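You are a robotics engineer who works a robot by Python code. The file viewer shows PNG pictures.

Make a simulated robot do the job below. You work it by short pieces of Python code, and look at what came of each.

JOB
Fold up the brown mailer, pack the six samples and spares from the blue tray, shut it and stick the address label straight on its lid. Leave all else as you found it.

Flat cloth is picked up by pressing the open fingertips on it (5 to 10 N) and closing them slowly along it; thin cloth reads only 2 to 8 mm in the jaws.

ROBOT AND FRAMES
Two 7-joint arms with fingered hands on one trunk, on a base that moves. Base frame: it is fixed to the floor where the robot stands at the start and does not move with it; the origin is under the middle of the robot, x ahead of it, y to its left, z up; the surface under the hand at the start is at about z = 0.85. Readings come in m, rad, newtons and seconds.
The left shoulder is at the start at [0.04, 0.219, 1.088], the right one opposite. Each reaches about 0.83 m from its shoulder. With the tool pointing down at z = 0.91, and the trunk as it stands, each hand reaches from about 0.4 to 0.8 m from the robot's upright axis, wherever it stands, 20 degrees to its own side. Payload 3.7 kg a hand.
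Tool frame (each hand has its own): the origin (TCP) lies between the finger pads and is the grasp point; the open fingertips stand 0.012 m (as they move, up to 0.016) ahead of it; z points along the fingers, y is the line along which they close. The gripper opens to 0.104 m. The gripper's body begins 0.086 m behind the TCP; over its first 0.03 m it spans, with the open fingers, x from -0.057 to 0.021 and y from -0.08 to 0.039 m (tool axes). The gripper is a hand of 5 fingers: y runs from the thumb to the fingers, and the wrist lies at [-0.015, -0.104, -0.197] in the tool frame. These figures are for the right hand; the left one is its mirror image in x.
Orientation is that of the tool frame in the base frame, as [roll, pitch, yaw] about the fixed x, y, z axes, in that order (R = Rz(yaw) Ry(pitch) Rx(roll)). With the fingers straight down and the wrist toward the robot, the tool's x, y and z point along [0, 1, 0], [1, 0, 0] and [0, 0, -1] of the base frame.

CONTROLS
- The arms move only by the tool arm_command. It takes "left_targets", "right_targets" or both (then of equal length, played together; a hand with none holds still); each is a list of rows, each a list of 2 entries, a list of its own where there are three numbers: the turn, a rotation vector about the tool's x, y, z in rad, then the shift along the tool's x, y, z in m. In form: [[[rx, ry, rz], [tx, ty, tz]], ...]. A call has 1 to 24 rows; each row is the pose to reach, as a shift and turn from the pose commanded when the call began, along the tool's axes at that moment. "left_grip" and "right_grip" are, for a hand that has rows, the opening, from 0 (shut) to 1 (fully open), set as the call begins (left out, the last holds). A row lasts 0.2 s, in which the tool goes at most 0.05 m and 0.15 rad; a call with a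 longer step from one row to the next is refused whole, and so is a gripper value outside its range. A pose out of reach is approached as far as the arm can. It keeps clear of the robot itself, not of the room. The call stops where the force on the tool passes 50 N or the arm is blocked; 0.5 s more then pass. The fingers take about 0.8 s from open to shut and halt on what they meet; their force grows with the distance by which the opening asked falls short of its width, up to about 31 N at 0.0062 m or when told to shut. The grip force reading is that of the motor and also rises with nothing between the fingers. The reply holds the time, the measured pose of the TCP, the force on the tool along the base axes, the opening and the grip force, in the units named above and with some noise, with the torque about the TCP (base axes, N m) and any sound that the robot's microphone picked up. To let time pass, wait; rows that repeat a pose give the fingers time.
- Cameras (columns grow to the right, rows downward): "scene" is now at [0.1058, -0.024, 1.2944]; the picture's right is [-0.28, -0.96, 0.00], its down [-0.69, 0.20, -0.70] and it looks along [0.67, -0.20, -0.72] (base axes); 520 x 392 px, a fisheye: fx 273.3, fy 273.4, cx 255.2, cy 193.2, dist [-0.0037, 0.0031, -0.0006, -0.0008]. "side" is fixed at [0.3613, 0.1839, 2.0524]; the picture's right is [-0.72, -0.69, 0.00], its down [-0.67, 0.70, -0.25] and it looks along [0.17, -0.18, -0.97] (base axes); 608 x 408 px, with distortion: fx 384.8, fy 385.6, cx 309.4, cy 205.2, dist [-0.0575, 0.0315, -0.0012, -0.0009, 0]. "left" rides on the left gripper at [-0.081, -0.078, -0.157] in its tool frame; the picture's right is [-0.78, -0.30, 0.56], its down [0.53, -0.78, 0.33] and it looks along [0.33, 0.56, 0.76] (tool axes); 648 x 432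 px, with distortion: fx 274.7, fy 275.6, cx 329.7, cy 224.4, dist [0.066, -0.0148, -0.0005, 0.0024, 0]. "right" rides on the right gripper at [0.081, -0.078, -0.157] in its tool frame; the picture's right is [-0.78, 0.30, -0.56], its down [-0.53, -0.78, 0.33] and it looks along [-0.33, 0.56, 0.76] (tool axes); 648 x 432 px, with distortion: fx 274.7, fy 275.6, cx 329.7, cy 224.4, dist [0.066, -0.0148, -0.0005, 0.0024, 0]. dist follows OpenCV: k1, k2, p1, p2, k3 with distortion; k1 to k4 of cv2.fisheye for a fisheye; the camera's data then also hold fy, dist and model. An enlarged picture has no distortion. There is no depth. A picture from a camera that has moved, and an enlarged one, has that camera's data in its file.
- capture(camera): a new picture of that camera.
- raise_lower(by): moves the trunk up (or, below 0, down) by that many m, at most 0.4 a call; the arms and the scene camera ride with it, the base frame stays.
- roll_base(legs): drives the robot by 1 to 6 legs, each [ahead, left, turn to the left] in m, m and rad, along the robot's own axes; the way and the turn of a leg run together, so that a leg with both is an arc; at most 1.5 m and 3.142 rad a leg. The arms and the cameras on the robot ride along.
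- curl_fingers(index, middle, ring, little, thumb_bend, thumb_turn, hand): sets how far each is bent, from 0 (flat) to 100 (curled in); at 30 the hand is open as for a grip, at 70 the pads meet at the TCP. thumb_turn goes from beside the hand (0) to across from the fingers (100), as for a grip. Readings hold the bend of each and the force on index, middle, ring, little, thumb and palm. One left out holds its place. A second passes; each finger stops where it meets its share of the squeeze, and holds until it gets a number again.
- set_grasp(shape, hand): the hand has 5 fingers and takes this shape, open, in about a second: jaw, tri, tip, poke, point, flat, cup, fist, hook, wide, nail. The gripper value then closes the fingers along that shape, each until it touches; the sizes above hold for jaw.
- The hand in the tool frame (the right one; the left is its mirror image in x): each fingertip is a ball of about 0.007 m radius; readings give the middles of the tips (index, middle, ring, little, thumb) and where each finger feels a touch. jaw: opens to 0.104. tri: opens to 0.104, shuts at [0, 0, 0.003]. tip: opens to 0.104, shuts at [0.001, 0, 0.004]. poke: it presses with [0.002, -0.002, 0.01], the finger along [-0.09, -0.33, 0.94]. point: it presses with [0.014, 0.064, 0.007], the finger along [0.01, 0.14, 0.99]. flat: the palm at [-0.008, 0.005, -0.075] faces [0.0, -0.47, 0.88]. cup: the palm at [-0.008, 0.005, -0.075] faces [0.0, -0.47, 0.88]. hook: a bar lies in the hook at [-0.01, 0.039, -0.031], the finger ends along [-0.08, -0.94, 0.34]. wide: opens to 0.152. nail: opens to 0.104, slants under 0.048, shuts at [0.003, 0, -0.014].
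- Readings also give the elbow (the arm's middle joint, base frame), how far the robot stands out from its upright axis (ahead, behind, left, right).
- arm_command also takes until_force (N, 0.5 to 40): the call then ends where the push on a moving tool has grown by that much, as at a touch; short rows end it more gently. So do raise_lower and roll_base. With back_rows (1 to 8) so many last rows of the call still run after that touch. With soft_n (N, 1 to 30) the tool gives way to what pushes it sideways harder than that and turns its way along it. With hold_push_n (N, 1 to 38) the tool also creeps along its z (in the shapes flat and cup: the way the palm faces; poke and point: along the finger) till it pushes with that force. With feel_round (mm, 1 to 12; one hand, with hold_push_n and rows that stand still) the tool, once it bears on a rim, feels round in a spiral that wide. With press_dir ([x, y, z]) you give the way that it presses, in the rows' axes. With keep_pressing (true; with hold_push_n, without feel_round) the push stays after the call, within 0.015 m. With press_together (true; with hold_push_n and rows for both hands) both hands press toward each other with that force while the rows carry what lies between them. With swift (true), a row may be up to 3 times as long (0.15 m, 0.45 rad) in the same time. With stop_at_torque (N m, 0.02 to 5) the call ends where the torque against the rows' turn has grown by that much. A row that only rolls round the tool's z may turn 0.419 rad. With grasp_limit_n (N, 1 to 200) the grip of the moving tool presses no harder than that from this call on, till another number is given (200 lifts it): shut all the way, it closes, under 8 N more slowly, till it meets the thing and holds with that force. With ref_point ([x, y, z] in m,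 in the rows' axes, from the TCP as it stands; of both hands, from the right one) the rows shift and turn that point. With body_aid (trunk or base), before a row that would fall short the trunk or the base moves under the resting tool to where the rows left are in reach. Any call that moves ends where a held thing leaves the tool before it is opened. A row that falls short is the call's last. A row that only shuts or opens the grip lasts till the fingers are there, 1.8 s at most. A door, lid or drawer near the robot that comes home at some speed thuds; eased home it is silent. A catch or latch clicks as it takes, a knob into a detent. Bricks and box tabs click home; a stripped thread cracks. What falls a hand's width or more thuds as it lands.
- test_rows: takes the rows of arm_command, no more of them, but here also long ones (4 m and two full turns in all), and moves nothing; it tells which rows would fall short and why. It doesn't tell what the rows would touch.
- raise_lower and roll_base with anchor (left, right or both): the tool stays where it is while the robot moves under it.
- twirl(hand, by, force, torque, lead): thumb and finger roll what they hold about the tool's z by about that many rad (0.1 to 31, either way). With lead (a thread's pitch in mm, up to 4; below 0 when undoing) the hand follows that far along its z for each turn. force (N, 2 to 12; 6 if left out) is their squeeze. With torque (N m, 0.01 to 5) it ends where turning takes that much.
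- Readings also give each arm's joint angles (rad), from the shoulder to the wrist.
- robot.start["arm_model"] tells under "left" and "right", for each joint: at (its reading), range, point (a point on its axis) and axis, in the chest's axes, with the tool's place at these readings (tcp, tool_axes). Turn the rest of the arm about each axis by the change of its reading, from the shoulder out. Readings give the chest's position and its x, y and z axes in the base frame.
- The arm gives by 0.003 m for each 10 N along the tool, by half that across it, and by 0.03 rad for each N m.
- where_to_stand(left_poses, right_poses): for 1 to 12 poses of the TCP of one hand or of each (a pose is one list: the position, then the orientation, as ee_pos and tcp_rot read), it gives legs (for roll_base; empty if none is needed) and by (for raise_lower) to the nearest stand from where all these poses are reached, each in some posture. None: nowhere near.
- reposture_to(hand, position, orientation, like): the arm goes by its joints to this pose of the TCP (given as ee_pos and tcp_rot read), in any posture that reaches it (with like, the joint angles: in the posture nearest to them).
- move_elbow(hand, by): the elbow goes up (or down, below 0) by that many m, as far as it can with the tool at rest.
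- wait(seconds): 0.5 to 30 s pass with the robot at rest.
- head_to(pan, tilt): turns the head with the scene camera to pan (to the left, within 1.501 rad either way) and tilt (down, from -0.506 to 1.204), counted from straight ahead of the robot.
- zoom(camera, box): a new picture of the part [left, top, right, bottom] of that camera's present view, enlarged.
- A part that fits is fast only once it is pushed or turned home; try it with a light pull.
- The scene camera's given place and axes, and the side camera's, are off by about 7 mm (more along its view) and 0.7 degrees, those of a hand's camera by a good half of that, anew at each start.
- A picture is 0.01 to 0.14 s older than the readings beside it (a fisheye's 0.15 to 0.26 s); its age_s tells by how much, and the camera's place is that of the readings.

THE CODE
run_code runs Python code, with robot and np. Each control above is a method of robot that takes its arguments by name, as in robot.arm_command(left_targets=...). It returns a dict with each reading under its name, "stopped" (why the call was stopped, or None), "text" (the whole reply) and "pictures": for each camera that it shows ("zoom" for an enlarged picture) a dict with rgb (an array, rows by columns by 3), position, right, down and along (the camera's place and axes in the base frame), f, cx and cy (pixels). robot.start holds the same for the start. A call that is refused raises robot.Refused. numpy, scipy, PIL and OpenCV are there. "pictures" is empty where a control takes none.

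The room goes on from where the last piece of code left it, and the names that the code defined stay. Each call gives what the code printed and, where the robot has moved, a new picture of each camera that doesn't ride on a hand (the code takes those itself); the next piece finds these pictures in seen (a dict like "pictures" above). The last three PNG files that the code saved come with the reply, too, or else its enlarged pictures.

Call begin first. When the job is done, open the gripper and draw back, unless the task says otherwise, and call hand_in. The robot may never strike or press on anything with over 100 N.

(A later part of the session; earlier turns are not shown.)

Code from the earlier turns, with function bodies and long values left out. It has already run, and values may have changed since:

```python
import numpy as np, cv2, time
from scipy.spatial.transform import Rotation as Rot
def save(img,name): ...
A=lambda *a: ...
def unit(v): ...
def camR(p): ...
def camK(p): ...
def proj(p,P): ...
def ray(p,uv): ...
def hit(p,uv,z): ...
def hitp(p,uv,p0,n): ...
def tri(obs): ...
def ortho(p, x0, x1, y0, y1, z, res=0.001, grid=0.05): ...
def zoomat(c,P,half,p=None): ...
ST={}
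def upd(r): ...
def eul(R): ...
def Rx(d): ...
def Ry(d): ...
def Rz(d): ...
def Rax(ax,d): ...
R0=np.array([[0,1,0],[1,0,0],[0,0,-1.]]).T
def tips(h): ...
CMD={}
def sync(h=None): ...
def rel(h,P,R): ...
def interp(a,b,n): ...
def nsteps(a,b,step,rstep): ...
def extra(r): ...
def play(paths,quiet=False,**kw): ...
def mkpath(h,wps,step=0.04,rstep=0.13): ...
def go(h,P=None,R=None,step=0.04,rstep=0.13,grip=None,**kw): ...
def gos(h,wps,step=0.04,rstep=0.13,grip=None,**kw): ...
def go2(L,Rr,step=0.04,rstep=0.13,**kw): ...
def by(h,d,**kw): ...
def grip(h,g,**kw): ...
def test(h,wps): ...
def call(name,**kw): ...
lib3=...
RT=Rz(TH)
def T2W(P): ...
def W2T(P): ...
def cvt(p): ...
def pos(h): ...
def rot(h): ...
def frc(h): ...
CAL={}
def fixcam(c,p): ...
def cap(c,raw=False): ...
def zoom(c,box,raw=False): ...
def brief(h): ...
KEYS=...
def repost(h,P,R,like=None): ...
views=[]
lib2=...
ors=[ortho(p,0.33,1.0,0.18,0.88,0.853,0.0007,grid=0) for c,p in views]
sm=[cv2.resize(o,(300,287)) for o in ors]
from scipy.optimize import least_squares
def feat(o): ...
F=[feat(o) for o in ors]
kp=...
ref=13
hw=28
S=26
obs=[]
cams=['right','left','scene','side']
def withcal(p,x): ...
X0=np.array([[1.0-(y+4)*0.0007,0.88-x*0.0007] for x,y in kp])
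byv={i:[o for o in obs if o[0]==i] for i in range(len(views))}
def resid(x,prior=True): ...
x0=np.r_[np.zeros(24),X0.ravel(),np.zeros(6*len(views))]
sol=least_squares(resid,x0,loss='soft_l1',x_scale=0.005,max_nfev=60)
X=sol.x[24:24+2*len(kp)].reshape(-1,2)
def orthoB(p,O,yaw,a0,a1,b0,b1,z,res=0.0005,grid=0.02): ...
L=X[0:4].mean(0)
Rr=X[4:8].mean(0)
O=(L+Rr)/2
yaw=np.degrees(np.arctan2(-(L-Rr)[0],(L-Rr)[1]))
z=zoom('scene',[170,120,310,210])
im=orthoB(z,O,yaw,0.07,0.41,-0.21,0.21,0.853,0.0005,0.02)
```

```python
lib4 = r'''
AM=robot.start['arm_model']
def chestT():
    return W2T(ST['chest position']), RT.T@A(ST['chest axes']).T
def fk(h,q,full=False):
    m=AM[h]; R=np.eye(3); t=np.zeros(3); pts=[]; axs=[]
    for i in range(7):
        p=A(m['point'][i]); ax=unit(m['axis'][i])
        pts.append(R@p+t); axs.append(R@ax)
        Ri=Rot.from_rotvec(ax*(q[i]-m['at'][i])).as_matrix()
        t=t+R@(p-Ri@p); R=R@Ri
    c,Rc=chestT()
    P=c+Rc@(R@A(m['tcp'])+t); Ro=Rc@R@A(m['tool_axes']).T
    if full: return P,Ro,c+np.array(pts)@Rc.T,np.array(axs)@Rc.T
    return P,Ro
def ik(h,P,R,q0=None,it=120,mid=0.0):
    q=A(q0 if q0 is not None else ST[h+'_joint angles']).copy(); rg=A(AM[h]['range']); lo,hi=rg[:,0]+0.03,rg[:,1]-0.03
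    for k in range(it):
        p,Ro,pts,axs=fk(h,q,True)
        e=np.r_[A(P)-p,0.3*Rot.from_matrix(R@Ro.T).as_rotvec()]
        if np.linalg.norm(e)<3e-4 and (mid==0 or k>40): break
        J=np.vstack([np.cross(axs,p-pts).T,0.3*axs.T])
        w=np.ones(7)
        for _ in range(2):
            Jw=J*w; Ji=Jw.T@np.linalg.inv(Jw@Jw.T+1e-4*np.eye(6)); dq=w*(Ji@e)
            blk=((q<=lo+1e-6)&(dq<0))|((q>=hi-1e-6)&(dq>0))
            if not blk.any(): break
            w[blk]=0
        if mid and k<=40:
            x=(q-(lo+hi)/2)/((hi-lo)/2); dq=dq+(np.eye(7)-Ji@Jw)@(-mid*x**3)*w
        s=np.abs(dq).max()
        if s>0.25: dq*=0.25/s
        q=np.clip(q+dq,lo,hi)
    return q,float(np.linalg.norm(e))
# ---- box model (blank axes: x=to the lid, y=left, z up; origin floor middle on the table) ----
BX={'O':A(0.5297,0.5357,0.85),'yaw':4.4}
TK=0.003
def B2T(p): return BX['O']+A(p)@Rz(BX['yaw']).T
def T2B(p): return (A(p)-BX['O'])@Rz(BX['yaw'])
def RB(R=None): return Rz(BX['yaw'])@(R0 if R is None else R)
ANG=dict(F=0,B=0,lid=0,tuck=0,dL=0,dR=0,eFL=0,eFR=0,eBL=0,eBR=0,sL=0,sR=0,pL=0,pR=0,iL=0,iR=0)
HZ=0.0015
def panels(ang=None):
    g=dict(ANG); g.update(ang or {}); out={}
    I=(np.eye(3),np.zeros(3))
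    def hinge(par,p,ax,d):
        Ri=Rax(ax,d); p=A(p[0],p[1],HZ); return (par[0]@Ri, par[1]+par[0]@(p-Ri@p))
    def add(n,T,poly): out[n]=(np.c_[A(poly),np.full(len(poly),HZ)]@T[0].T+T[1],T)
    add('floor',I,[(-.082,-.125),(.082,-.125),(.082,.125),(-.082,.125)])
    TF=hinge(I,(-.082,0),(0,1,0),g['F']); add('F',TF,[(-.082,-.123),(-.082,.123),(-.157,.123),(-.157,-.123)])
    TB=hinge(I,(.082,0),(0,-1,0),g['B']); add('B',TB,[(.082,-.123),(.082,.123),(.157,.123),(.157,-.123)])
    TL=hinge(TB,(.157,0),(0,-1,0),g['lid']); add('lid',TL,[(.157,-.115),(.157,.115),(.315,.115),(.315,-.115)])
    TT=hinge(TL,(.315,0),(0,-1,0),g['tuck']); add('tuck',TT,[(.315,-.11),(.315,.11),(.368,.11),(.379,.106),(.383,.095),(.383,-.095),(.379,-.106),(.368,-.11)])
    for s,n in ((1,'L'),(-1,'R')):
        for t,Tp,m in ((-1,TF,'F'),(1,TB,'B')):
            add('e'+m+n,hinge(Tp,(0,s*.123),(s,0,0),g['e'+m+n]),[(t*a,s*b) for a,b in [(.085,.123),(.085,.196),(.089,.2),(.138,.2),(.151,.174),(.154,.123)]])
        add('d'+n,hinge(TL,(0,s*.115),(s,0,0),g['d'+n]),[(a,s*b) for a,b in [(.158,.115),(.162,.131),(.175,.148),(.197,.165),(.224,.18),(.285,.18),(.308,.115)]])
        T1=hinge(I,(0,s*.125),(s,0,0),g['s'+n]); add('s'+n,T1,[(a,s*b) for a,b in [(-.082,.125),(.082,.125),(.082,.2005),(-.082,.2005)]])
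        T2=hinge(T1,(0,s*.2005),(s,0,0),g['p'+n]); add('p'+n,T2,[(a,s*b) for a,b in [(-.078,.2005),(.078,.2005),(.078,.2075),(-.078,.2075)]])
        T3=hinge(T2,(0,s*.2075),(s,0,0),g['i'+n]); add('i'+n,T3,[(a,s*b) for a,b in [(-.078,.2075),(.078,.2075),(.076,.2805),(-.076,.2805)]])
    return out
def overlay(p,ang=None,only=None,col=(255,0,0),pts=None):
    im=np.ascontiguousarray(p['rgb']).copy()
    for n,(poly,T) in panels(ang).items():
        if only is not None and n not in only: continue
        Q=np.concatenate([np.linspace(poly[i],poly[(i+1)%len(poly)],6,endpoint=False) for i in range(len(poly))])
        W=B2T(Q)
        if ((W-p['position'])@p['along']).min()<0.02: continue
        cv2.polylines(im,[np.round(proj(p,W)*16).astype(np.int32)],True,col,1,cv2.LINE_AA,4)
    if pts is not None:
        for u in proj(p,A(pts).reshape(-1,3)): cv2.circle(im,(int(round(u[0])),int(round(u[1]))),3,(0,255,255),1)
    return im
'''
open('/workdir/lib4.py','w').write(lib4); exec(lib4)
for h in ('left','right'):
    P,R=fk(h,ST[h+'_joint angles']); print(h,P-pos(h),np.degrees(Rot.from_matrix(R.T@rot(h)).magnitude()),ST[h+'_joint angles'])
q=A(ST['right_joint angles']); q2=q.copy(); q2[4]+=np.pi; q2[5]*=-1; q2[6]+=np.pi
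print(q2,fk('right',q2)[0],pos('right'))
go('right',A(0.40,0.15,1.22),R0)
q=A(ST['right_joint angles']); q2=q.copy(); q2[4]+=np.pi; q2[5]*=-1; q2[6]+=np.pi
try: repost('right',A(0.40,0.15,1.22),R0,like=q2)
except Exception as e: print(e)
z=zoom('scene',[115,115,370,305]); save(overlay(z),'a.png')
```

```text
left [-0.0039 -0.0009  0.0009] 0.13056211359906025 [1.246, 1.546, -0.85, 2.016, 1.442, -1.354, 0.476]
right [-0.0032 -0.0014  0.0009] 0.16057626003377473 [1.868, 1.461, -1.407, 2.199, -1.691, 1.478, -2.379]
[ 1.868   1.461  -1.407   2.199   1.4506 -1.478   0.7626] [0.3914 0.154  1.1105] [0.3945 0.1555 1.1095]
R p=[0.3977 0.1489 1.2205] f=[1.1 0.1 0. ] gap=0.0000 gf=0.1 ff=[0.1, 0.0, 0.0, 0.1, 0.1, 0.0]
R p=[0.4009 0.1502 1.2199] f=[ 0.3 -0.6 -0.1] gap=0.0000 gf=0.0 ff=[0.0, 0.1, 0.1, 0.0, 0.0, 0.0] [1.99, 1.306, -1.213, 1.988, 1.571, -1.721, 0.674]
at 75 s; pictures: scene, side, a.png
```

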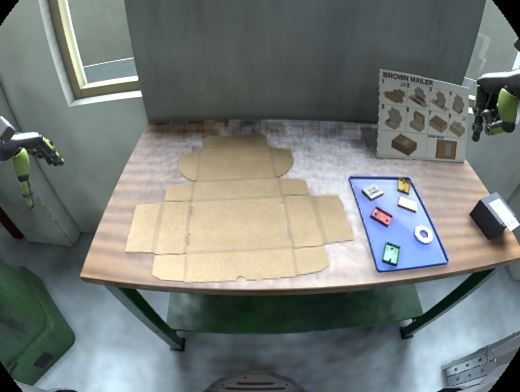

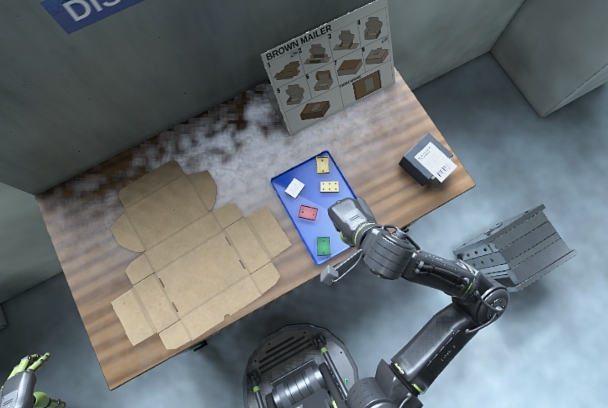

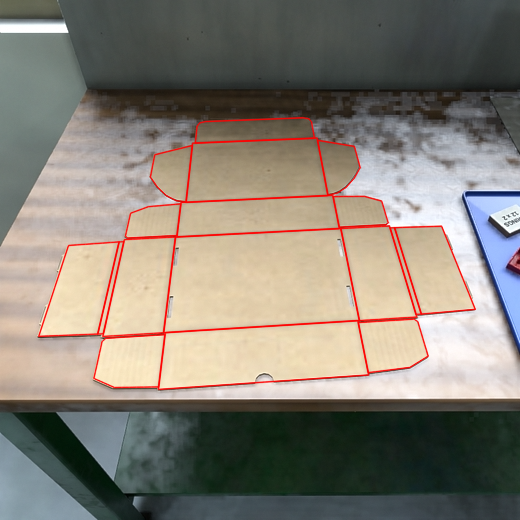

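```python
Rs=Rz(90)@R0; Ps=A(0.48,0.42,1.30)
print(test('right',[(A(0.46,0.3,1.25),Rz(45)@R0),(Ps,Rs)]).split('\n')[0])
gos('right',[(A(0.46,0.3,1.25),Rz(45)@R0),(Ps,Rs)])
call('head_to',pan=-0.2,tilt=0.1)
def toolview(h,p,x=0.0,y0=-0.17,y1=0.125,z0=-0.24,z1=0.03,res=0.0005):
    ys=np.arange(y1,y0,-res); zs=np.arange(z0,z1,res); Z,Y=np.meshgrid(zs,ys,indexing='ij')
    W=pos(h)+np.stack([np.full_like(Z,x),Y,Z],-1)@rot(h).T
    uv=proj(p,W).astype(np.float32); im=cv2.remap(np.ascontiguousarray(p['rgb']),uv[...,0],uv[...,1],cv2.INTER_CUBIC)
    im=(255*(im/255.)**0.6).astype(np.uint8); ov=im.copy()
    for y in np.arange(np.ceil(y0/0.02)*0.02,y1,0.02):
        c=int(round((y1-y)/res)); cv2.line(ov,(c,0),(c,im.shape[0]),(0,255,255),1); cv2.putText(im,'%d'%round(y*1000),(c+1,10),0,0.35,(255,255,0),1)
    for z in np.arange(np.ceil(z0/0.02)*0.02,z1,0.02):
        r=int(round((z-z0)/res)); cv2.line(ov,(0,r),(im.shape[1],r),(0,255,255),1); cv2.putText(im,'%d'%round(z*1000),(1,r-1),0,0.35,(255,255,0),1)
    return cv2.addWeighted(ov,0.25,im,0.75,0)
ims=[]
for sh,g in [('nail',0.4),('jaw',1.0),('jaw',0.1),('point',None),('poke',None),('flat',None)]:
    call('set_grasp',shape=sh,hand='right')
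    if g is not None: grip('right',g,quiet=True)
    call('wait',seconds=0.5)
    z=zoomat('scene',pos('right')+A(0,-0.02,0.10),120); ims.append(toolview('right',z))
    if sh=='nail': zn=zoomat('scene',pos('right')+A(0,0,0.015),44); save(toolview('right',zn,0,-0.07,0.07,-0.06,0.02,0.00015),'c.png')
save(np.hstack(ims[:3]),'a.png'); save(np.hstack(ims[3:]),'b.png')
print(ST['right_joint angles'])
```

```text
every row is in reach
R p=[0.4788 0.4202 1.2995] f=[-0.4 -0.1  0.1] gap=0.0000 gf=0.1 ff=[0.1, 0.1, 0.0, 0.0, 0.0, 0.1]
[1.951, 0.374, -1.098, 1.04, 2.059, -1.766, -0.597]
at 94 s; pictures: scene, side, c.png, a.png, b.png
```

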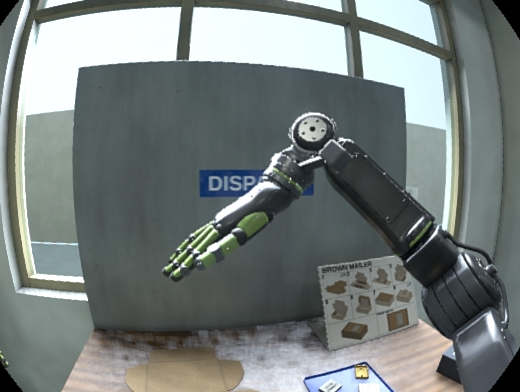

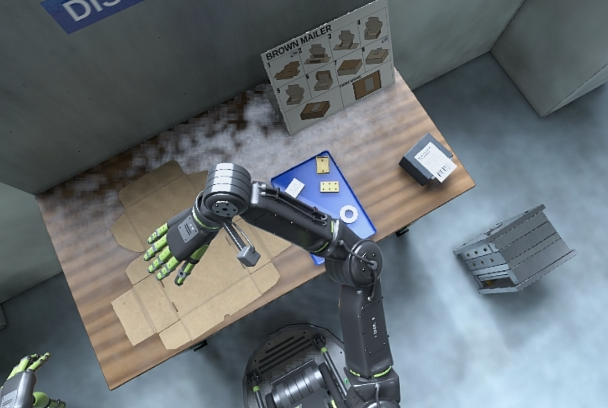

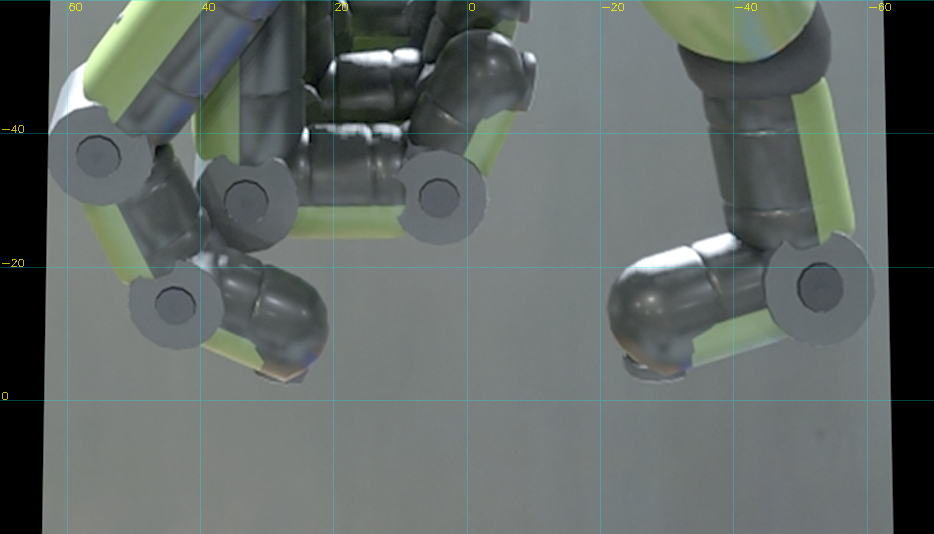

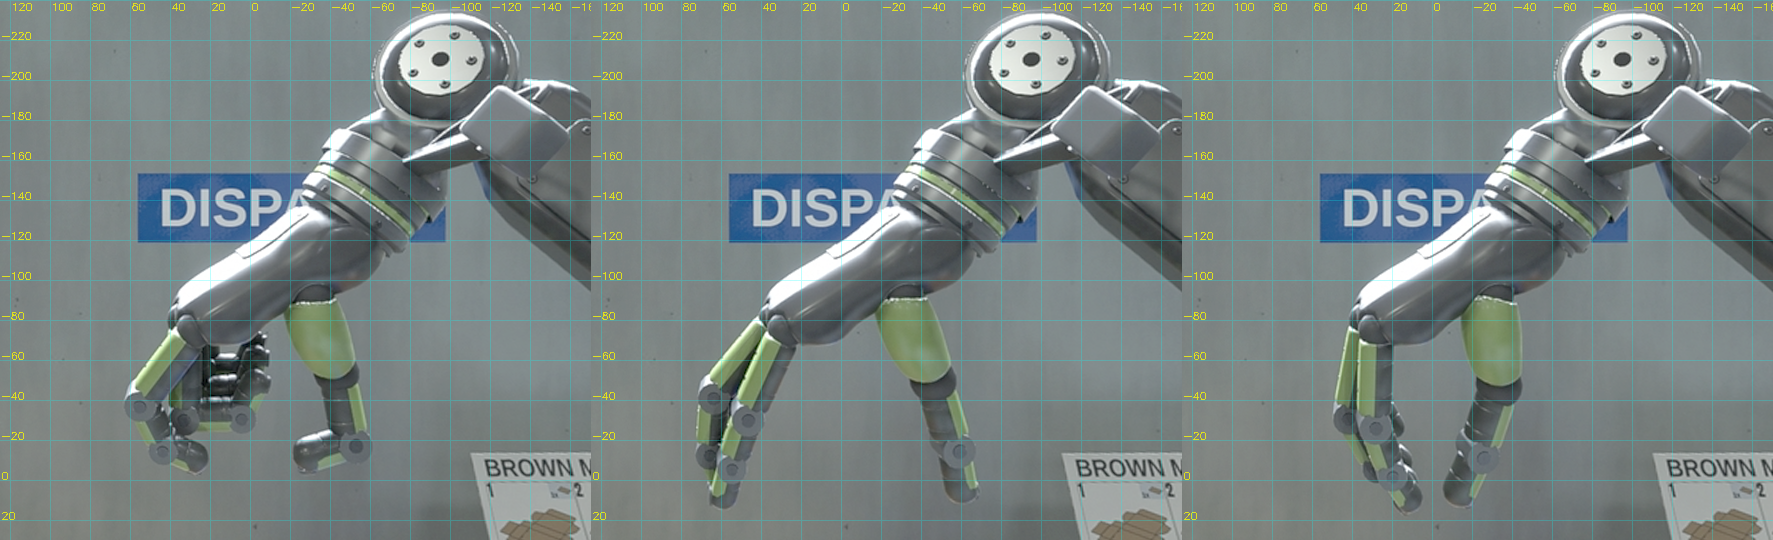

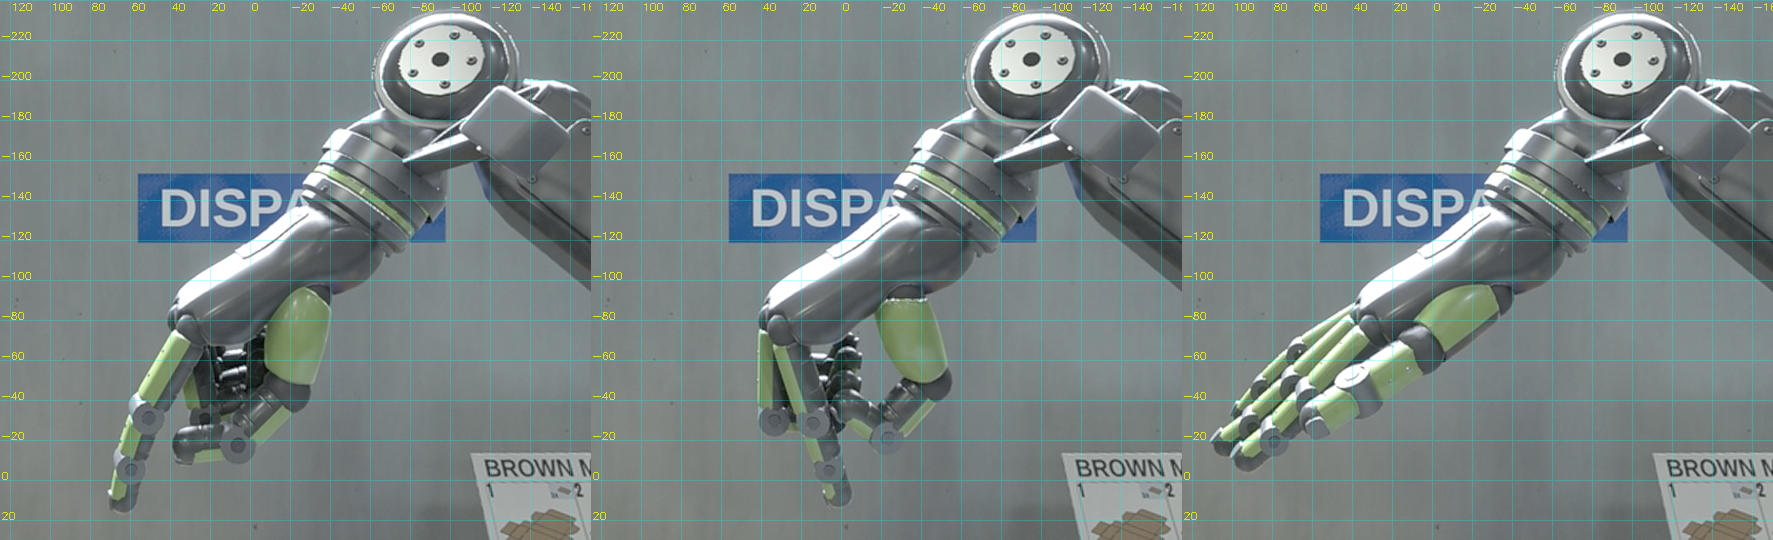

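```python
call('head_to',pan=0.05,tilt=0.85)
call('set_grasp',shape='nail',hand='right'); grip('right',0.4,quiet=True)
def ori(yaw=0,pitch=0,roll=0):
    # yaw about z (box axes); pitch>0: fingers point more ahead (wrist lower, behind); roll about the ahead axis
    return Rz(BX['yaw']+yaw)@Ry(-pitch)@Rx(roll)@R0
def at(tool_pt,Pb,R): return B2T(Pb)-R@A(tool_pt)
go('right',A(0.42,0.32,1.05),ori(20))
for yaw in (0,20,40):
    R=ori(yaw,5); print(yaw,test('right',[(at([0,-0.029,-0.004],[-0.165,-0.06,0.0],R),R)]).split('\n')[0])
for yaw in (-90,-70,-45):
    R=ori(yaw); print(yaw,test('left',[(at([0,0,0.01],[0.03,0.06,0.0],R),R)]).split('\n')[0])
print(ST['right_joint angles'],ST['left_joint angles'])
```

```text
R p=[0.4179 0.3196 1.0479] f=[ 0.3 -0.7 -0.8] gap=0.0427 gf=0.1 ff=[0.0, 0.1, 0.0, 0.0, 0.0, 0.1]
0 every row is in reach
20 every row is in reach
40 every row is in reach
-90 every row is in reach
-70 every row is in reach
-45 every row is in reach
[1.609, 1.087, -1.391, 2.272, 1.265, -1.257, 0.808] [1.243, 1.546, -0.852, 2.016, 1.438, -1.351, 0.476]
at 101 s; pictures: scene, side
```

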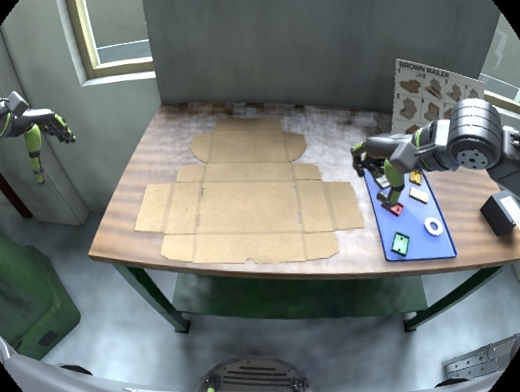

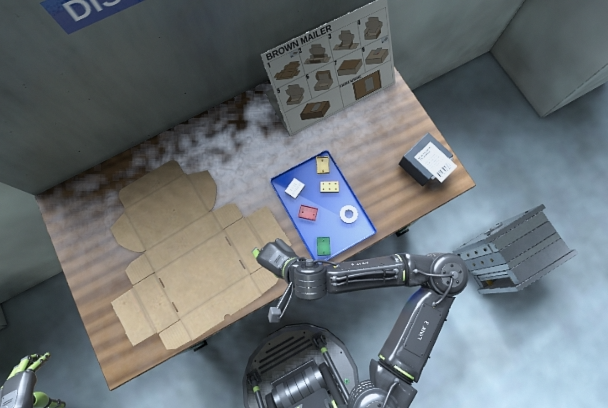

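```python
RL=ori(-80)
go('left',at([0,0,0.01],[0.025,0.05,0.05],RL),RL)
by('left',[0,0,-0.035])
by('left',[0,0,-0.025],step=0.002,until_force=6)
print(T2B(tips('left')))
RR=ori(10,5); TN=[0.001,-0.029,-0.004]
go('right',at(TN,[-0.170,-0.06,0.03],RR),RR)
by('right',[0,0,-0.02])
r=by('right',[0,0,-0.02],step=0.0015,until_force=2)
print(T2B(tips('right')),ST.get('right_touch'))
z=zoomat('right',B2T([-0.157,-0.06,0.003]),70); save(z['rgb'],'a.png')
z=zoomat('left',B2T([-0.157,-0.06,0.003]),70); save(z['rgb'],'b.png')
```

```text
L p=[0.5495 0.5881 0.9121] f=[ 0.5  0.1 -0.3] gap=0.1036 gf=0.0 ff=[0.0, 0.0, 0.0, 0.0, 0.0, 0.0]
L p=[0.5492 0.5874 0.8755] f=[-0.4 -0.2 -0.3] gap=0.1036 gf=0.0 ff=[0.2, 0.0, 0.1, 0.0, 0.0, 0.0]
  > stopped in row 10 (left hand): the force on the tool changed by as much as was asked; the commanded pose now lies on the row's line, as far along as the tool got
  stopped: stopped in row 10 (left hand): the force on the tool changed by as much as was asked; the commanded pose now lies on the row's line, as far along as the tool got
L p=[0.5511 0.5853 0.8631] f=[ 0.7 -0.1  0.1] gap=0.1038 gf=0.0 ff=[0.1, 0.7, 0.1, 0.0, 0.1, 0.0]
[[ 0.0291 -0.0118  0.011 ]
 [ 0.0458 -0.0081  0.0098]
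 [ 0.0628 -0.0065  0.0142]
 [ 0.0774 -0.0006  0.0332]
 [ 0.0151  0.1062  0.0112]]
R p=[0.3922 0.4695 0.8753] f=[ 0.8  0.2 -0.3] gap=0.0427 gf=0.1 ff=[0.1, 0.1, 0.0, 0.0, 0.0, 0.0]
R p=[0.3926 0.4701 0.857 ] f=[-0.2 -0.7  1.9] gap=0.0427 gf=0.0 ff=[0.0, 0.0, 0.0, 0.0, 0.0, 0.1]
  > stopped in row 11 (right hand): the force on the tool changed by as much as was asked; the commanded pose now lies on the row's line, as far along as the tool got
  stopped: stopped in row 11 (right hand): the force on the tool changed by as much as was asked; the commanded pose now lies on the row's line, as far along as the tool got
R p=[0.393  0.4702 0.8465] f=[ 0.1 -0.7  0.8] gap=0.0423 gf=0.1 ff=[0.0, 0.0, 0.0, 0.0, 0.4, 0.0]
[[-0.1149 -0.0491  0.0124]
 [-0.1478 -0.0652  0.0422]
 [-0.1488 -0.0809  0.0501]
 [-0.1485 -0.0926  0.057 ]
 [-0.1714 -0.0595  0.0084]] [None, None, None, None, [-0.0035, -0.0302, -0.0068]]
at 113 s; pictures: scene, side, a.png, b.png
```

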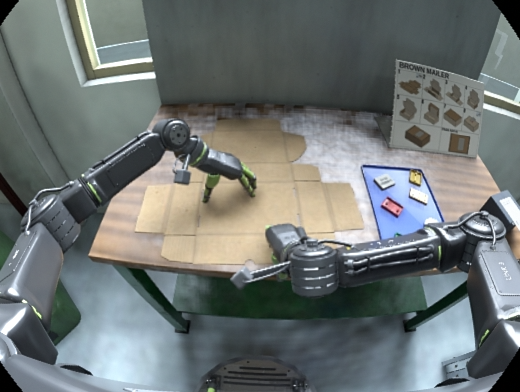

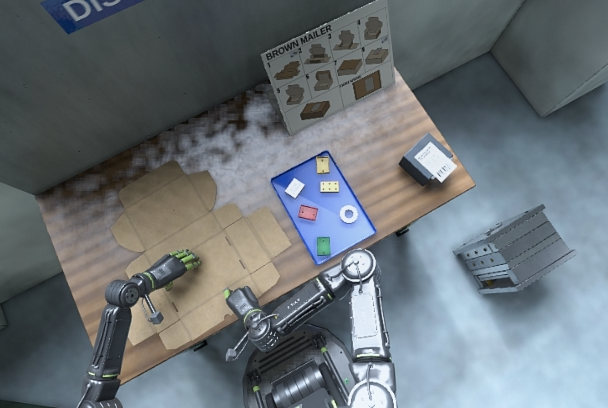

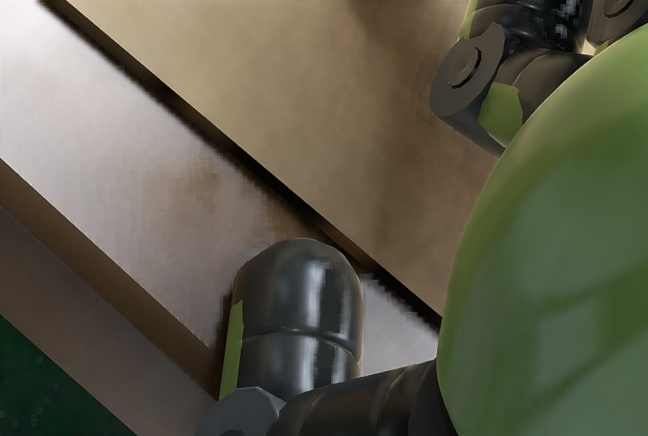

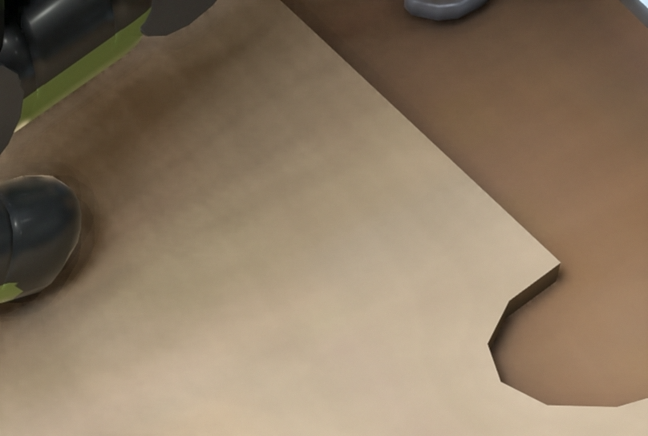

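```python
_extra0=extra
def extra(r):
    s=' | '.join(l for l in r['text'].split('\n') if l.strip() and not l.startswith(KEYS) and l.strip()!=(r.get('stopped') or '').strip())
    return s
def byB(h,d,**kw): return by(h,Rz(BX['yaw'])@A(d),**kw)
def frcB(h): return frc(h)@Rz(BX['yaw'])
by('left',[0,0,-0.004])
by('right',[0,0,-0.0007])
for k in range(7):
    byB('right',[0.002,0,0],quiet=True)
    print(k,T2B(tips('right'))[4],frcB('right').round(1),ST['right_finger forces'],ST.get('right_touch'),frcB('left').round(1))
    if frcB('right')[0]<-6: break
z=zoomat('right',B2T([-0.157,-0.06,0.003]),70); save(z['rgb'],'a.png')
```

```text
L p=[0.5517 0.5871 0.8632] f=[-0.1  1.   4.9] gap=0.1038 gf=0.0 ff=[0.0, 5.4, 0.1, 0.1, 0.0, 0.1]
R p=[0.3929 0.4703 0.8469] f=[ 0.2 -0.   2.5] gap=0.0421 gf=0.1 ff=[0.1, 0.0, 0.0, 0.0, 1.6, 0.0]
0 [-0.1704 -0.0593  0.0096] [-1.   1.   2.6] [0.0, 0.1, 0.1, 0.0, 2.3, 0.0] [None, None, None, None, [-0.0016, -0.0317, -0.0075]] [-1.4  1.3  3.2]
1 [-0.169  -0.0596  0.009 ] [-0.2 -0.3  2.8] [0.0, 0.0, 0.0, 0.1, 2.7, 0.1] [None, None, None, None, [-0.0032, -0.0303, -0.0069]] [-0.5  1.9  5.6]
2 [-0.1656 -0.06    0.0083] [-0.4 -0.1  2.4] [0.0, 0.1, 0.1, 0.0, 2.6, 0.0] [None, None, None, None, [-0.003, -0.0316, -0.0067]] [-1.9  2.   6.4]
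3 [-0.1629 -0.0591  0.0063] [0.1 0.4 0.8] [0.1, 0.0, 0.0, 0.0, 1.2, 0.0] [None, None, None, None, [-0.0028, -0.0283, -0.0072]] [-0.9  2.8  5.5]
4 [-0.163  -0.0597  0.0091] [-1.2  0.8  3.1] [0.0, 0.1, 0.0, 0.0, 3.5, 0.0] [None, None, None, None, [-0.002, -0.0293, -0.0067]] [-0.5  1.1  5.5]
5 [-0.1625 -0.061   0.0086] [-4.3 -1.1  1.5] [0.0, 0.0, 0.0, 0.0, 4.5, 0.0] [None, None, None, None, [-0.0005, -0.0267, -0.0071]] [0.5 0.1 5.3]
6 [-0.1602 -0.0593  0.0084] [-3.9 -0.8  4.1] [0.0, 0.0, 0.1, 0.0, 6.7, 0.0] [None, None, None, None, [-0.0009, -0.0283, -0.0072]] [1.  0.7 4.5]
at 118 s; pictures: scene, side, a.png
```

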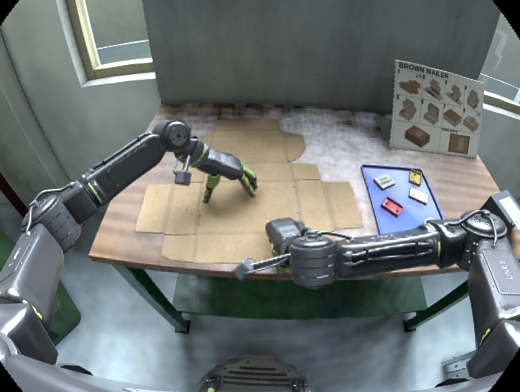

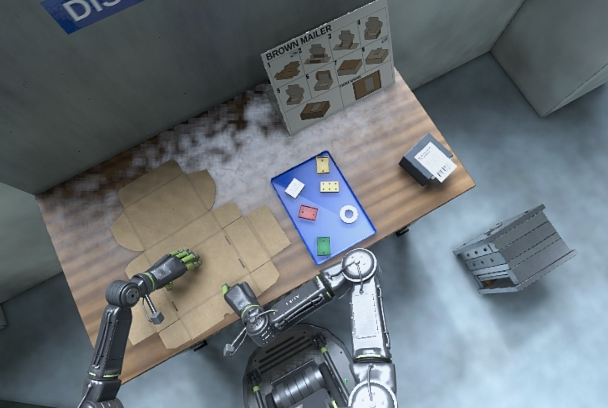

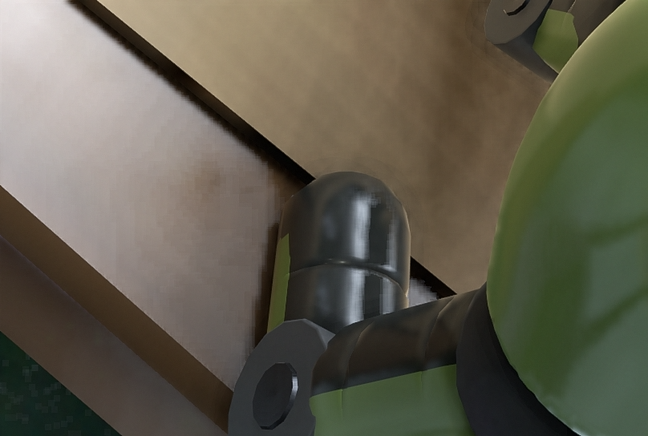

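```python
for k in range(5):
    byB('right',[0.0003,0,0.003],quiet=True)
    print(k,T2B(tips('right'))[4],frcB('right').round(1),ST['right_finger forces'],ST.get('right_touch'),frcB('left').round(1))
z=zoomat('right',B2T([-0.157,-0.06,0.003]),70); save(z['rgb'],'a.png')
z=zoom('scene',[115,100,385,290]); save(overlay(z),'b.png')
```

```text
0 [-0.1585 -0.0598  0.0102] [-3.1 -0.1  0.1] [0.1, 0.0, 0.1, 0.0, 3.4, 0.1] [None, None, None, None, [-0.0008, -0.0231, -0.0069]] [ 0.9 -0.2  6. ]
1 [-0.1575 -0.0578  0.013 ] [-2.  -0.1 -0.2] [0.0, 0.1, 0.0, 0.1, 2.2, 0.0] [None, None, None, None, [-0.001, -0.0227, -0.0073]] [ 1.3 -0.6  2.8]
2 [-0.1541 -0.0596  0.0159] [-0.4 -0.5 -0.1] [0.1, 0.0, 0.1, 0.0, 0.1, 0.1] [None, None, None, None, [-0.001, -0.0227, -0.0073]] [ 0.6 -1.   4.8]
3 [-0.1564 -0.0603  0.0181] [-0.  -0.7 -0.2] [0.0, 0.0, 0.1, 0.0, 0.0, 0.0] [None, None, None, None, [-0.001, -0.0227, -0.0073]] [0.1 0.4 4.6]
4 [-0.156  -0.0601  0.022 ] [-0.9  0.8 -1.1] [0.0, 0.0, 0.1, 0.0, 0.0, 0.0] [None, None, None, None, [-0.001, -0.0227, -0.0073]] [ 0.3 -0.4  5.9]
at 121 s; pictures: scene, side, a.png, b.png
```

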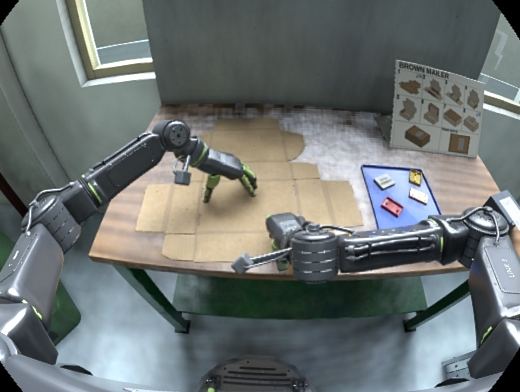

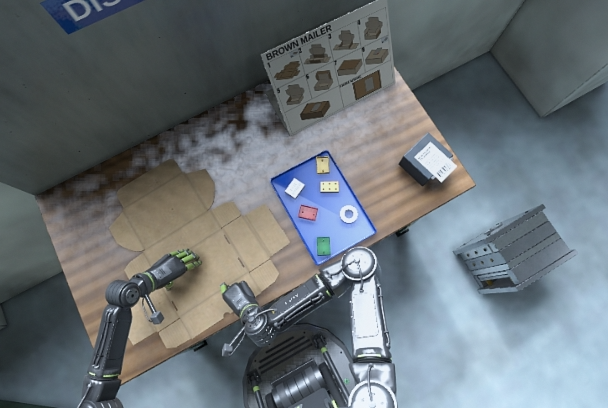

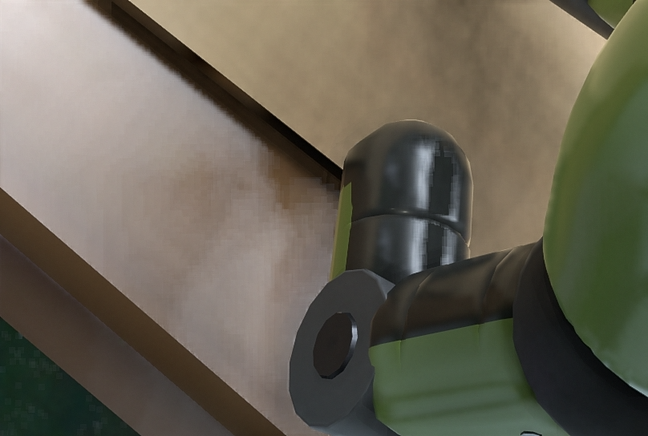

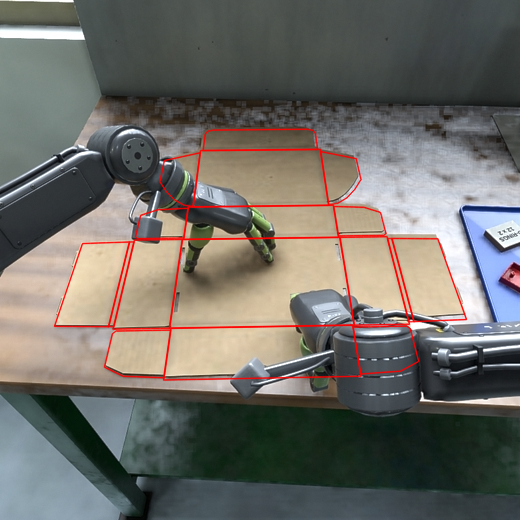

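```python
lib5 = r'''
from scipy.optimize import least_squares
from scipy.ndimage import map_coordinates
def edgesamples(only,skip=()):
    # free (cut) edges of panels, as (panel, i, t)
    hinge={'floor':[0,1,2,3],'F':[0,1,3],'B':[0,1,2,3],'lid':[0,1,2,3],'tuck':[0],'eF':[5],'eB':[5],'d':[6],'s':[0,2],'p':[0,1,2,3],'i':[0]}
    out=[]; P=panels()
    for n in only:
        key=n if n in hinge else n[:-1]; poly=P[n][0]
        for i in range(len(poly)):
            if i in hinge[key] or (n,i) in skip: continue
            L=np.linalg.norm(poly[(i+1)%len(poly)]-poly[i]); m=int(L/0.006)
            for t in (np.arange(m)+0.5)/max(m,1): out.append((n,i,t))
    return out
def fitbox(pics,params,only,rng=(14,7,4,3),skip=(),setit=True,verbose=True):
    S=edgesamples(only,skip); base=dict(ANG); O0=BX['O'].copy(); y0=BX['yaw']
    def unpack(x):
        g=dict(base); O=O0.copy(); yw=y0
        for k,v in zip(params,x):
            if k=='x': O[0]+=v*1e-3
            elif k=='y': O[1]+=v*1e-3
            elif k=='z': O[2]+=v*1e-3
            elif k=='yaw': yw+=v*0.3
            else: g[k]+=v*0.7
        return g,O,yw
    def pts(x):
        g,O,yw=unpack(x); P=panels(g)
        a=np.array([P[n][0][i] for n,i,t in S]); b=np.array([P[n][0][(i+1)%len(P[n][0])] for n,i,t in S]); t=np.array([s[2] for s in S])[:,None]
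        q=a+(b-a)*t; d=(b-a)/np.linalg.norm(b-a,axis=1,keepdims=True); R=Rz(yw)
        return O+q@R.T,d@R.T
    x=np.zeros(len(params)); Fs=[]
    for p in pics:
        f=np.log(cv2.GaussianBlur(p['rgb'].astype(np.float32),(0,0),0.8)+12); Fs.append(f)
    for rg in rng:
        W,D=pts(x); data=[]
        for p,f in zip(pics,Fs):
            uv=proj(p,W); tv=proj(p,W+D*0.002)-uv; ln=np.linalg.norm(tv,axis=1,keepdims=True); tv=tv/ln; nv=np.c_[-tv[:,1],tv[:,0]]
            mmpp=np.linalg.norm(W-p['position'],axis=1)/p['f']*1000
            ss=np.linspace(-1,1,41)[None,:]*(rg/mmpp)[:,None]
            def samp(o):
                acc=0
                for tt in (-1.5,0,1.5):
                    c=uv[:,None,:]+nv[:,None,:]*(ss+o)[...,None]+tv[:,None,:]*tt
                    acc=acc+np.stack([map_coordinates(f[...,k],[c[...,1],c[...,0]],order=1,mode='nearest') for k in range(3)],-1)
                return acc/3
            a,b=samp(1.2),samp(-1.2); d=a-b
            sc=np.abs(d.mean(-1))+2*np.abs(d[...,0]-d[...,2])
            a,b=samp(3),samp(-3)
            card=lambda c:(c[...,0]-c[...,2]>0.08)&(c[...,0]-c[...,1]>0.02)&(c[...,0]>4.0)
            sc=sc*(card(a)|card(b))*(1-0.3*np.linspace(-1,1,41)**2)
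            k=sc.argmax(1); ii=np.arange(len(k)); H,Wd=f.shape[:2]
            ok=(sc[ii,k]>0.06)&(k>0)&(k<40)&(uv[:,0]>3)&(uv[:,1]>3)&(uv[:,0]<Wd-4)&(uv[:,1]<H-4)
            data.append((p,uv+nv*ss[ii,k][:,None],nv,ok,mmpp))
        def res(x):
            W,_=pts(x); return np.concatenate([(((proj(p,W)-t)*nv).sum(1)*mm)[ok] for p,t,nv,ok,mm in data]+[x*0.02])
        x=least_squares(res,x,loss='cauchy',f_scale=max(0.7,rg/5),diff_step=None,x_scale=1.0).x
    g,O,yw=unpack(x); r=res(x)
    if verbose: print('fit',np.round(O,4),round(yw,2),{k:round(g[k],1) for k in params if k in g},'n',len(r),'inl',round(float((np.abs(r)<1.5).mean()),2))
    if setit: BX['O']=O; BX['yaw']=yw; ANG.update(g)
    return g,O,yw
def boxpics(hs=105,hd=85,c=(0.04,0,0.04)):
    return zoomat('scene',B2T(c),hs*1.33),zoomat('side',B2T(c),hd*1.5)
def show(pics,name='a.png',ov=True,pts=None,h=520):
    ims=[overlay(p,pts=pts) if ov else p['rgb'] for p in pics]
    save(np.hstack([cv2.resize(i,(int(i.shape[1]*h/i.shape[0]),h),interpolation=cv2.INTER_CUBIC) if i.shape[0]!=h else i for i in ims]),name)
def extra(r):
    return ' | '.join(l for l in r['text'].split('\n') if l.strip() and not l.startswith(KEYS) and l.strip()!=(r.get('stopped') or '').strip())
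def byB(h,d,**kw): return by(h,Rz(BX['yaw'])@A(d),**kw)
def frcB(h): return frc(h)@Rz(BX['yaw'])
def ori(yaw=0,pitch=0,roll=0): return Rz(BX['yaw']+yaw)@Ry(-pitch)@Rx(roll)@R0
def at(tool_pt,Pb,R): return B2T(Pb)-R@A(tool_pt)
FLAT=['tuck','dL','dR','eBL','eBR','iL','iR']
'''
open('/workdir/lib5.py','w').write(lib5); exec(lib5)
pics=boxpics()
fitbox(pics,['x','y','yaw'],FLAT)
pr=cap('right'); zr=zoomat('right',B2T([-0.157,0.0,0.003]),110); zl=zoomat('left',B2T([-0.157,0.0,0.003]),110)
fitbox([pics[0],zr,zl],['F'],['F'],rng=(5,3))
show(pics); show([zr,zl],'b.png',ov=False,h=432)
```

```text
fit [0.5355 0.537  0.85  ] 5.09 {} n 433 inl 0.89
fit [0.5355 0.537  0.85  ] 5.09 {'F': np.float64(1.8)} n 50 inl 0.98
at 121 s; pictures: a.png, b.png
```

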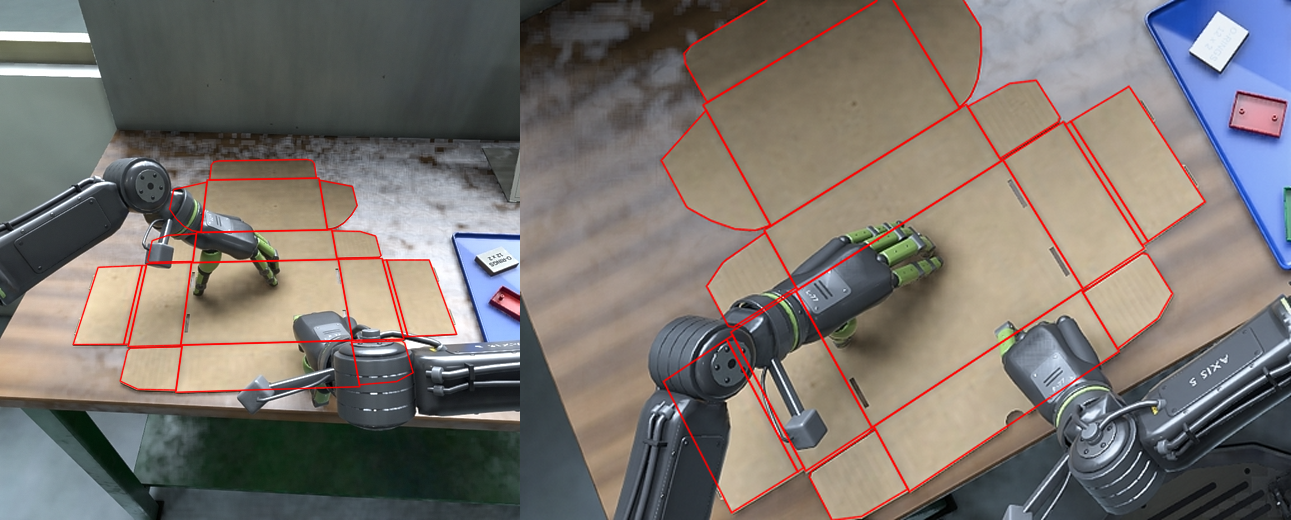

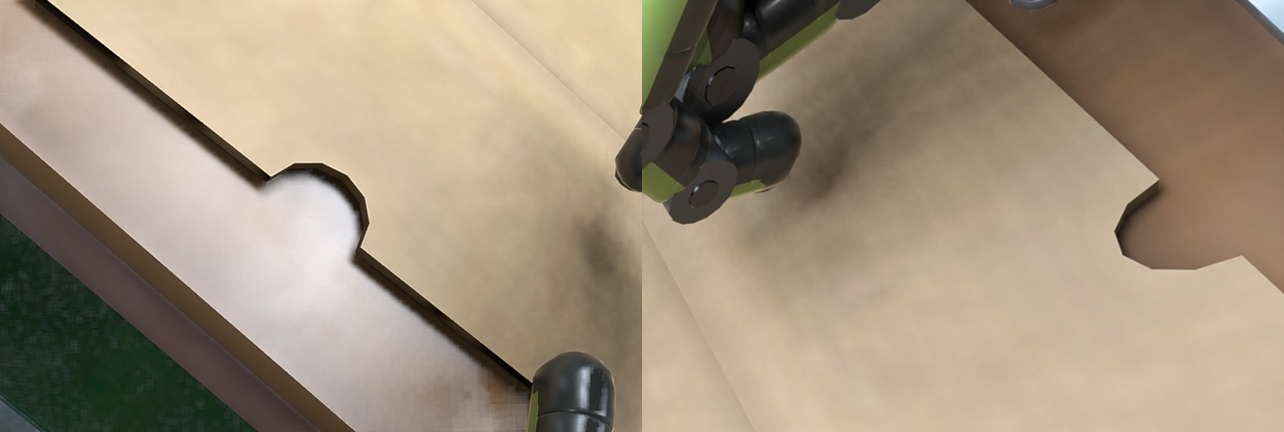

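```python
def level(h,R,idx=(0,1,4)):
    t=A(ST[h+'_fingertips'])[list(idx)]@R.T
    n=unit(np.cross(t[1]-t[0],t[2]-t[0])); n*=np.sign(n[2])
    ax=np.cross(n,[0,0,1]); return Rax(ax,np.degrees(np.arcsin(np.linalg.norm(ax))))@R
def press(h,F,maxd=0.02,step=0.0015,d=(0,0,-1)):
    d=unit(d)
    by(h,d*maxd,step=step,until_force=2.5,quiet=True)
    for k in range(6):
        call('wait',seconds=0.5); f=-frc(h)@d
        if abs(f-F)<max(1.0,0.15*F): break
        by(h,d*np.clip((F-f)*0.0004,-0.004,0.004),quiet=True)
    print(brief(h))
by('left',[0,0,0.012],quiet=True)
RL=level('left',ori(-80)); print(np.degrees(Rot.from_matrix(RL@ori(-80).T).as_rotvec()))
go('left',at([0,0,0.01],[0.02,0.02,0.012],RL),RL)
press('left',14)
RR=ori(10,5)
go('right',at(TN,[-0.172,-0.05,0.012],RR),RR)
press('right',1.5)
print(T2B(tips('right'))[4])
```

```text
[ 0.1741 -4.1054 -0.    ]
L p=[0.5511 0.5591 0.8737] f=[-0.6 -0.6 -0.3] gap=0.1038 gf=0.1 ff=[0.0, 0.1, 0.0, 0.0, 0.0, 0.1]
  stopped: stopped in row 10 (left hand): the force on the tool changed by as much as was asked; the commanded pose now lies on the row's line, as far along as the tool got
L p=[0.5533 0.5606 0.8625] f=[-3.   2.6 13.7] gap=0.0978 gf=0.1 ff=[0.0, 8.8, 0.0, 0.0, 4.2, 0.1]
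R p=[0.3968 0.4778 0.8609] f=[-0.5 -0.1 -0.4] gap=0.0418 gf=0.2 ff=[0.0, 0.0, 0.1, 0.0, 0.0, 0.0]
  stopped: stopped in row 12 (right hand): the force on the tool changed by as much as was asked; the commanded pose now lies on the row's line, as far along as the tool got
R p=[0.3975 0.4783 0.8452] f=[ 0.5 -0.5  2.3] gap=0.0418 gf=0.0 ff=[0.1, 0.0, 0.1, 0.1, 1.9, 0.0]
[-0.1731 -0.0507  0.0069]
at 135 s; pictures: scene, side
```

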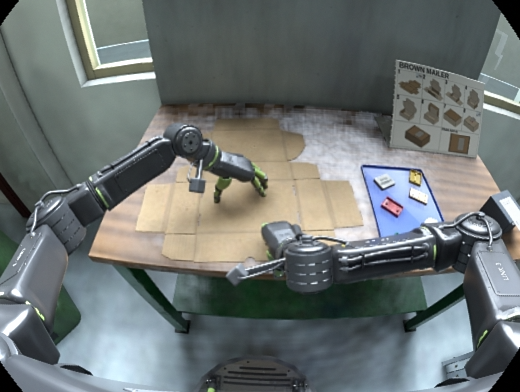

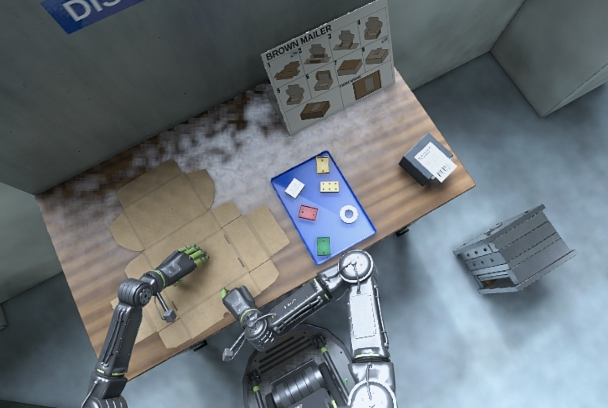

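```python
for k in range(9):
    byB('right',[0.002,0,0],quiet=True)
    print(k,T2B(tips('right'))[4],frcB('right').round(1),ST['right_finger forces'][4],frcB('left').round(1))
    if frcB('right')[0]<-3: break
def dirT(h,dB): return [float(a) for a in CMD[h][1].T@(Rz(BX['yaw'])@unit(dB))]
r=byB('right',[0.001,0,0.012],step=0.002,hold_push_n=3,press_dir=dirT('right',[1,0,0]))
print(T2B(tips('right'))[4],ST.get('right_touch'))
zr=zoomat('right',B2T([-0.157,-0.03,0.003]),110); zl=zoomat('left',B2T([-0.157,-0.03,0.003]),110)
pics=boxpics(); fitbox(pics,['x','y','yaw'],FLAT); fitbox([pics[0],zr,zl],['F'],['F'])
show([zr,zl],'b.png',ov=True,h=432)
```

```text
0 [-0.1729 -0.05    0.0071] [-1.6 -0.   6.2] 5.2 [0.1 0.4 1.7]
1 [-0.1698 -0.0519  0.0076] [-0.6  0.5  4.5] 4.1 [0.7 1.  2.5]
2 [-0.1689 -0.0504  0.0071] [-1.6  0.5  4.8] 5.5 [0.4 0.5 3. ]
3 [-0.1674 -0.0513  0.0066] [-2.4 -0.1  6. ] 5.7 [0.3 1.1 1.8]
4 [-0.1633 -0.0505  0.0069] [-2.1  1.3  4.7] 5.1 [0.8 1.6 1.7]
5 [-0.1644 -0.0517  0.0068] [-3.1 -0.3  5.8] 7.0 [0.3 0.1 2.2]
R p=[0.4108 0.4785 0.855 ] f=[-1.5 -1.3 -1.9] gap=0.0420 gf=0.1 ff=[0.1, 0.0, 0.1, 0.0, 3.8, 0.1]
[-0.1595 -0.0496  0.0175] [None, None, None, None, [0.0021, -0.0238, -0.0088]]
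fit [0.539  0.5391 0.85  ] 5.54 {} n 456 inl 0.85
fit [0.539  0.5391 0.85  ] 5.54 {'F': np.float64(8.8)} n 49 inl 0.39
at 143 s; pictures: scene, side, b.png
```

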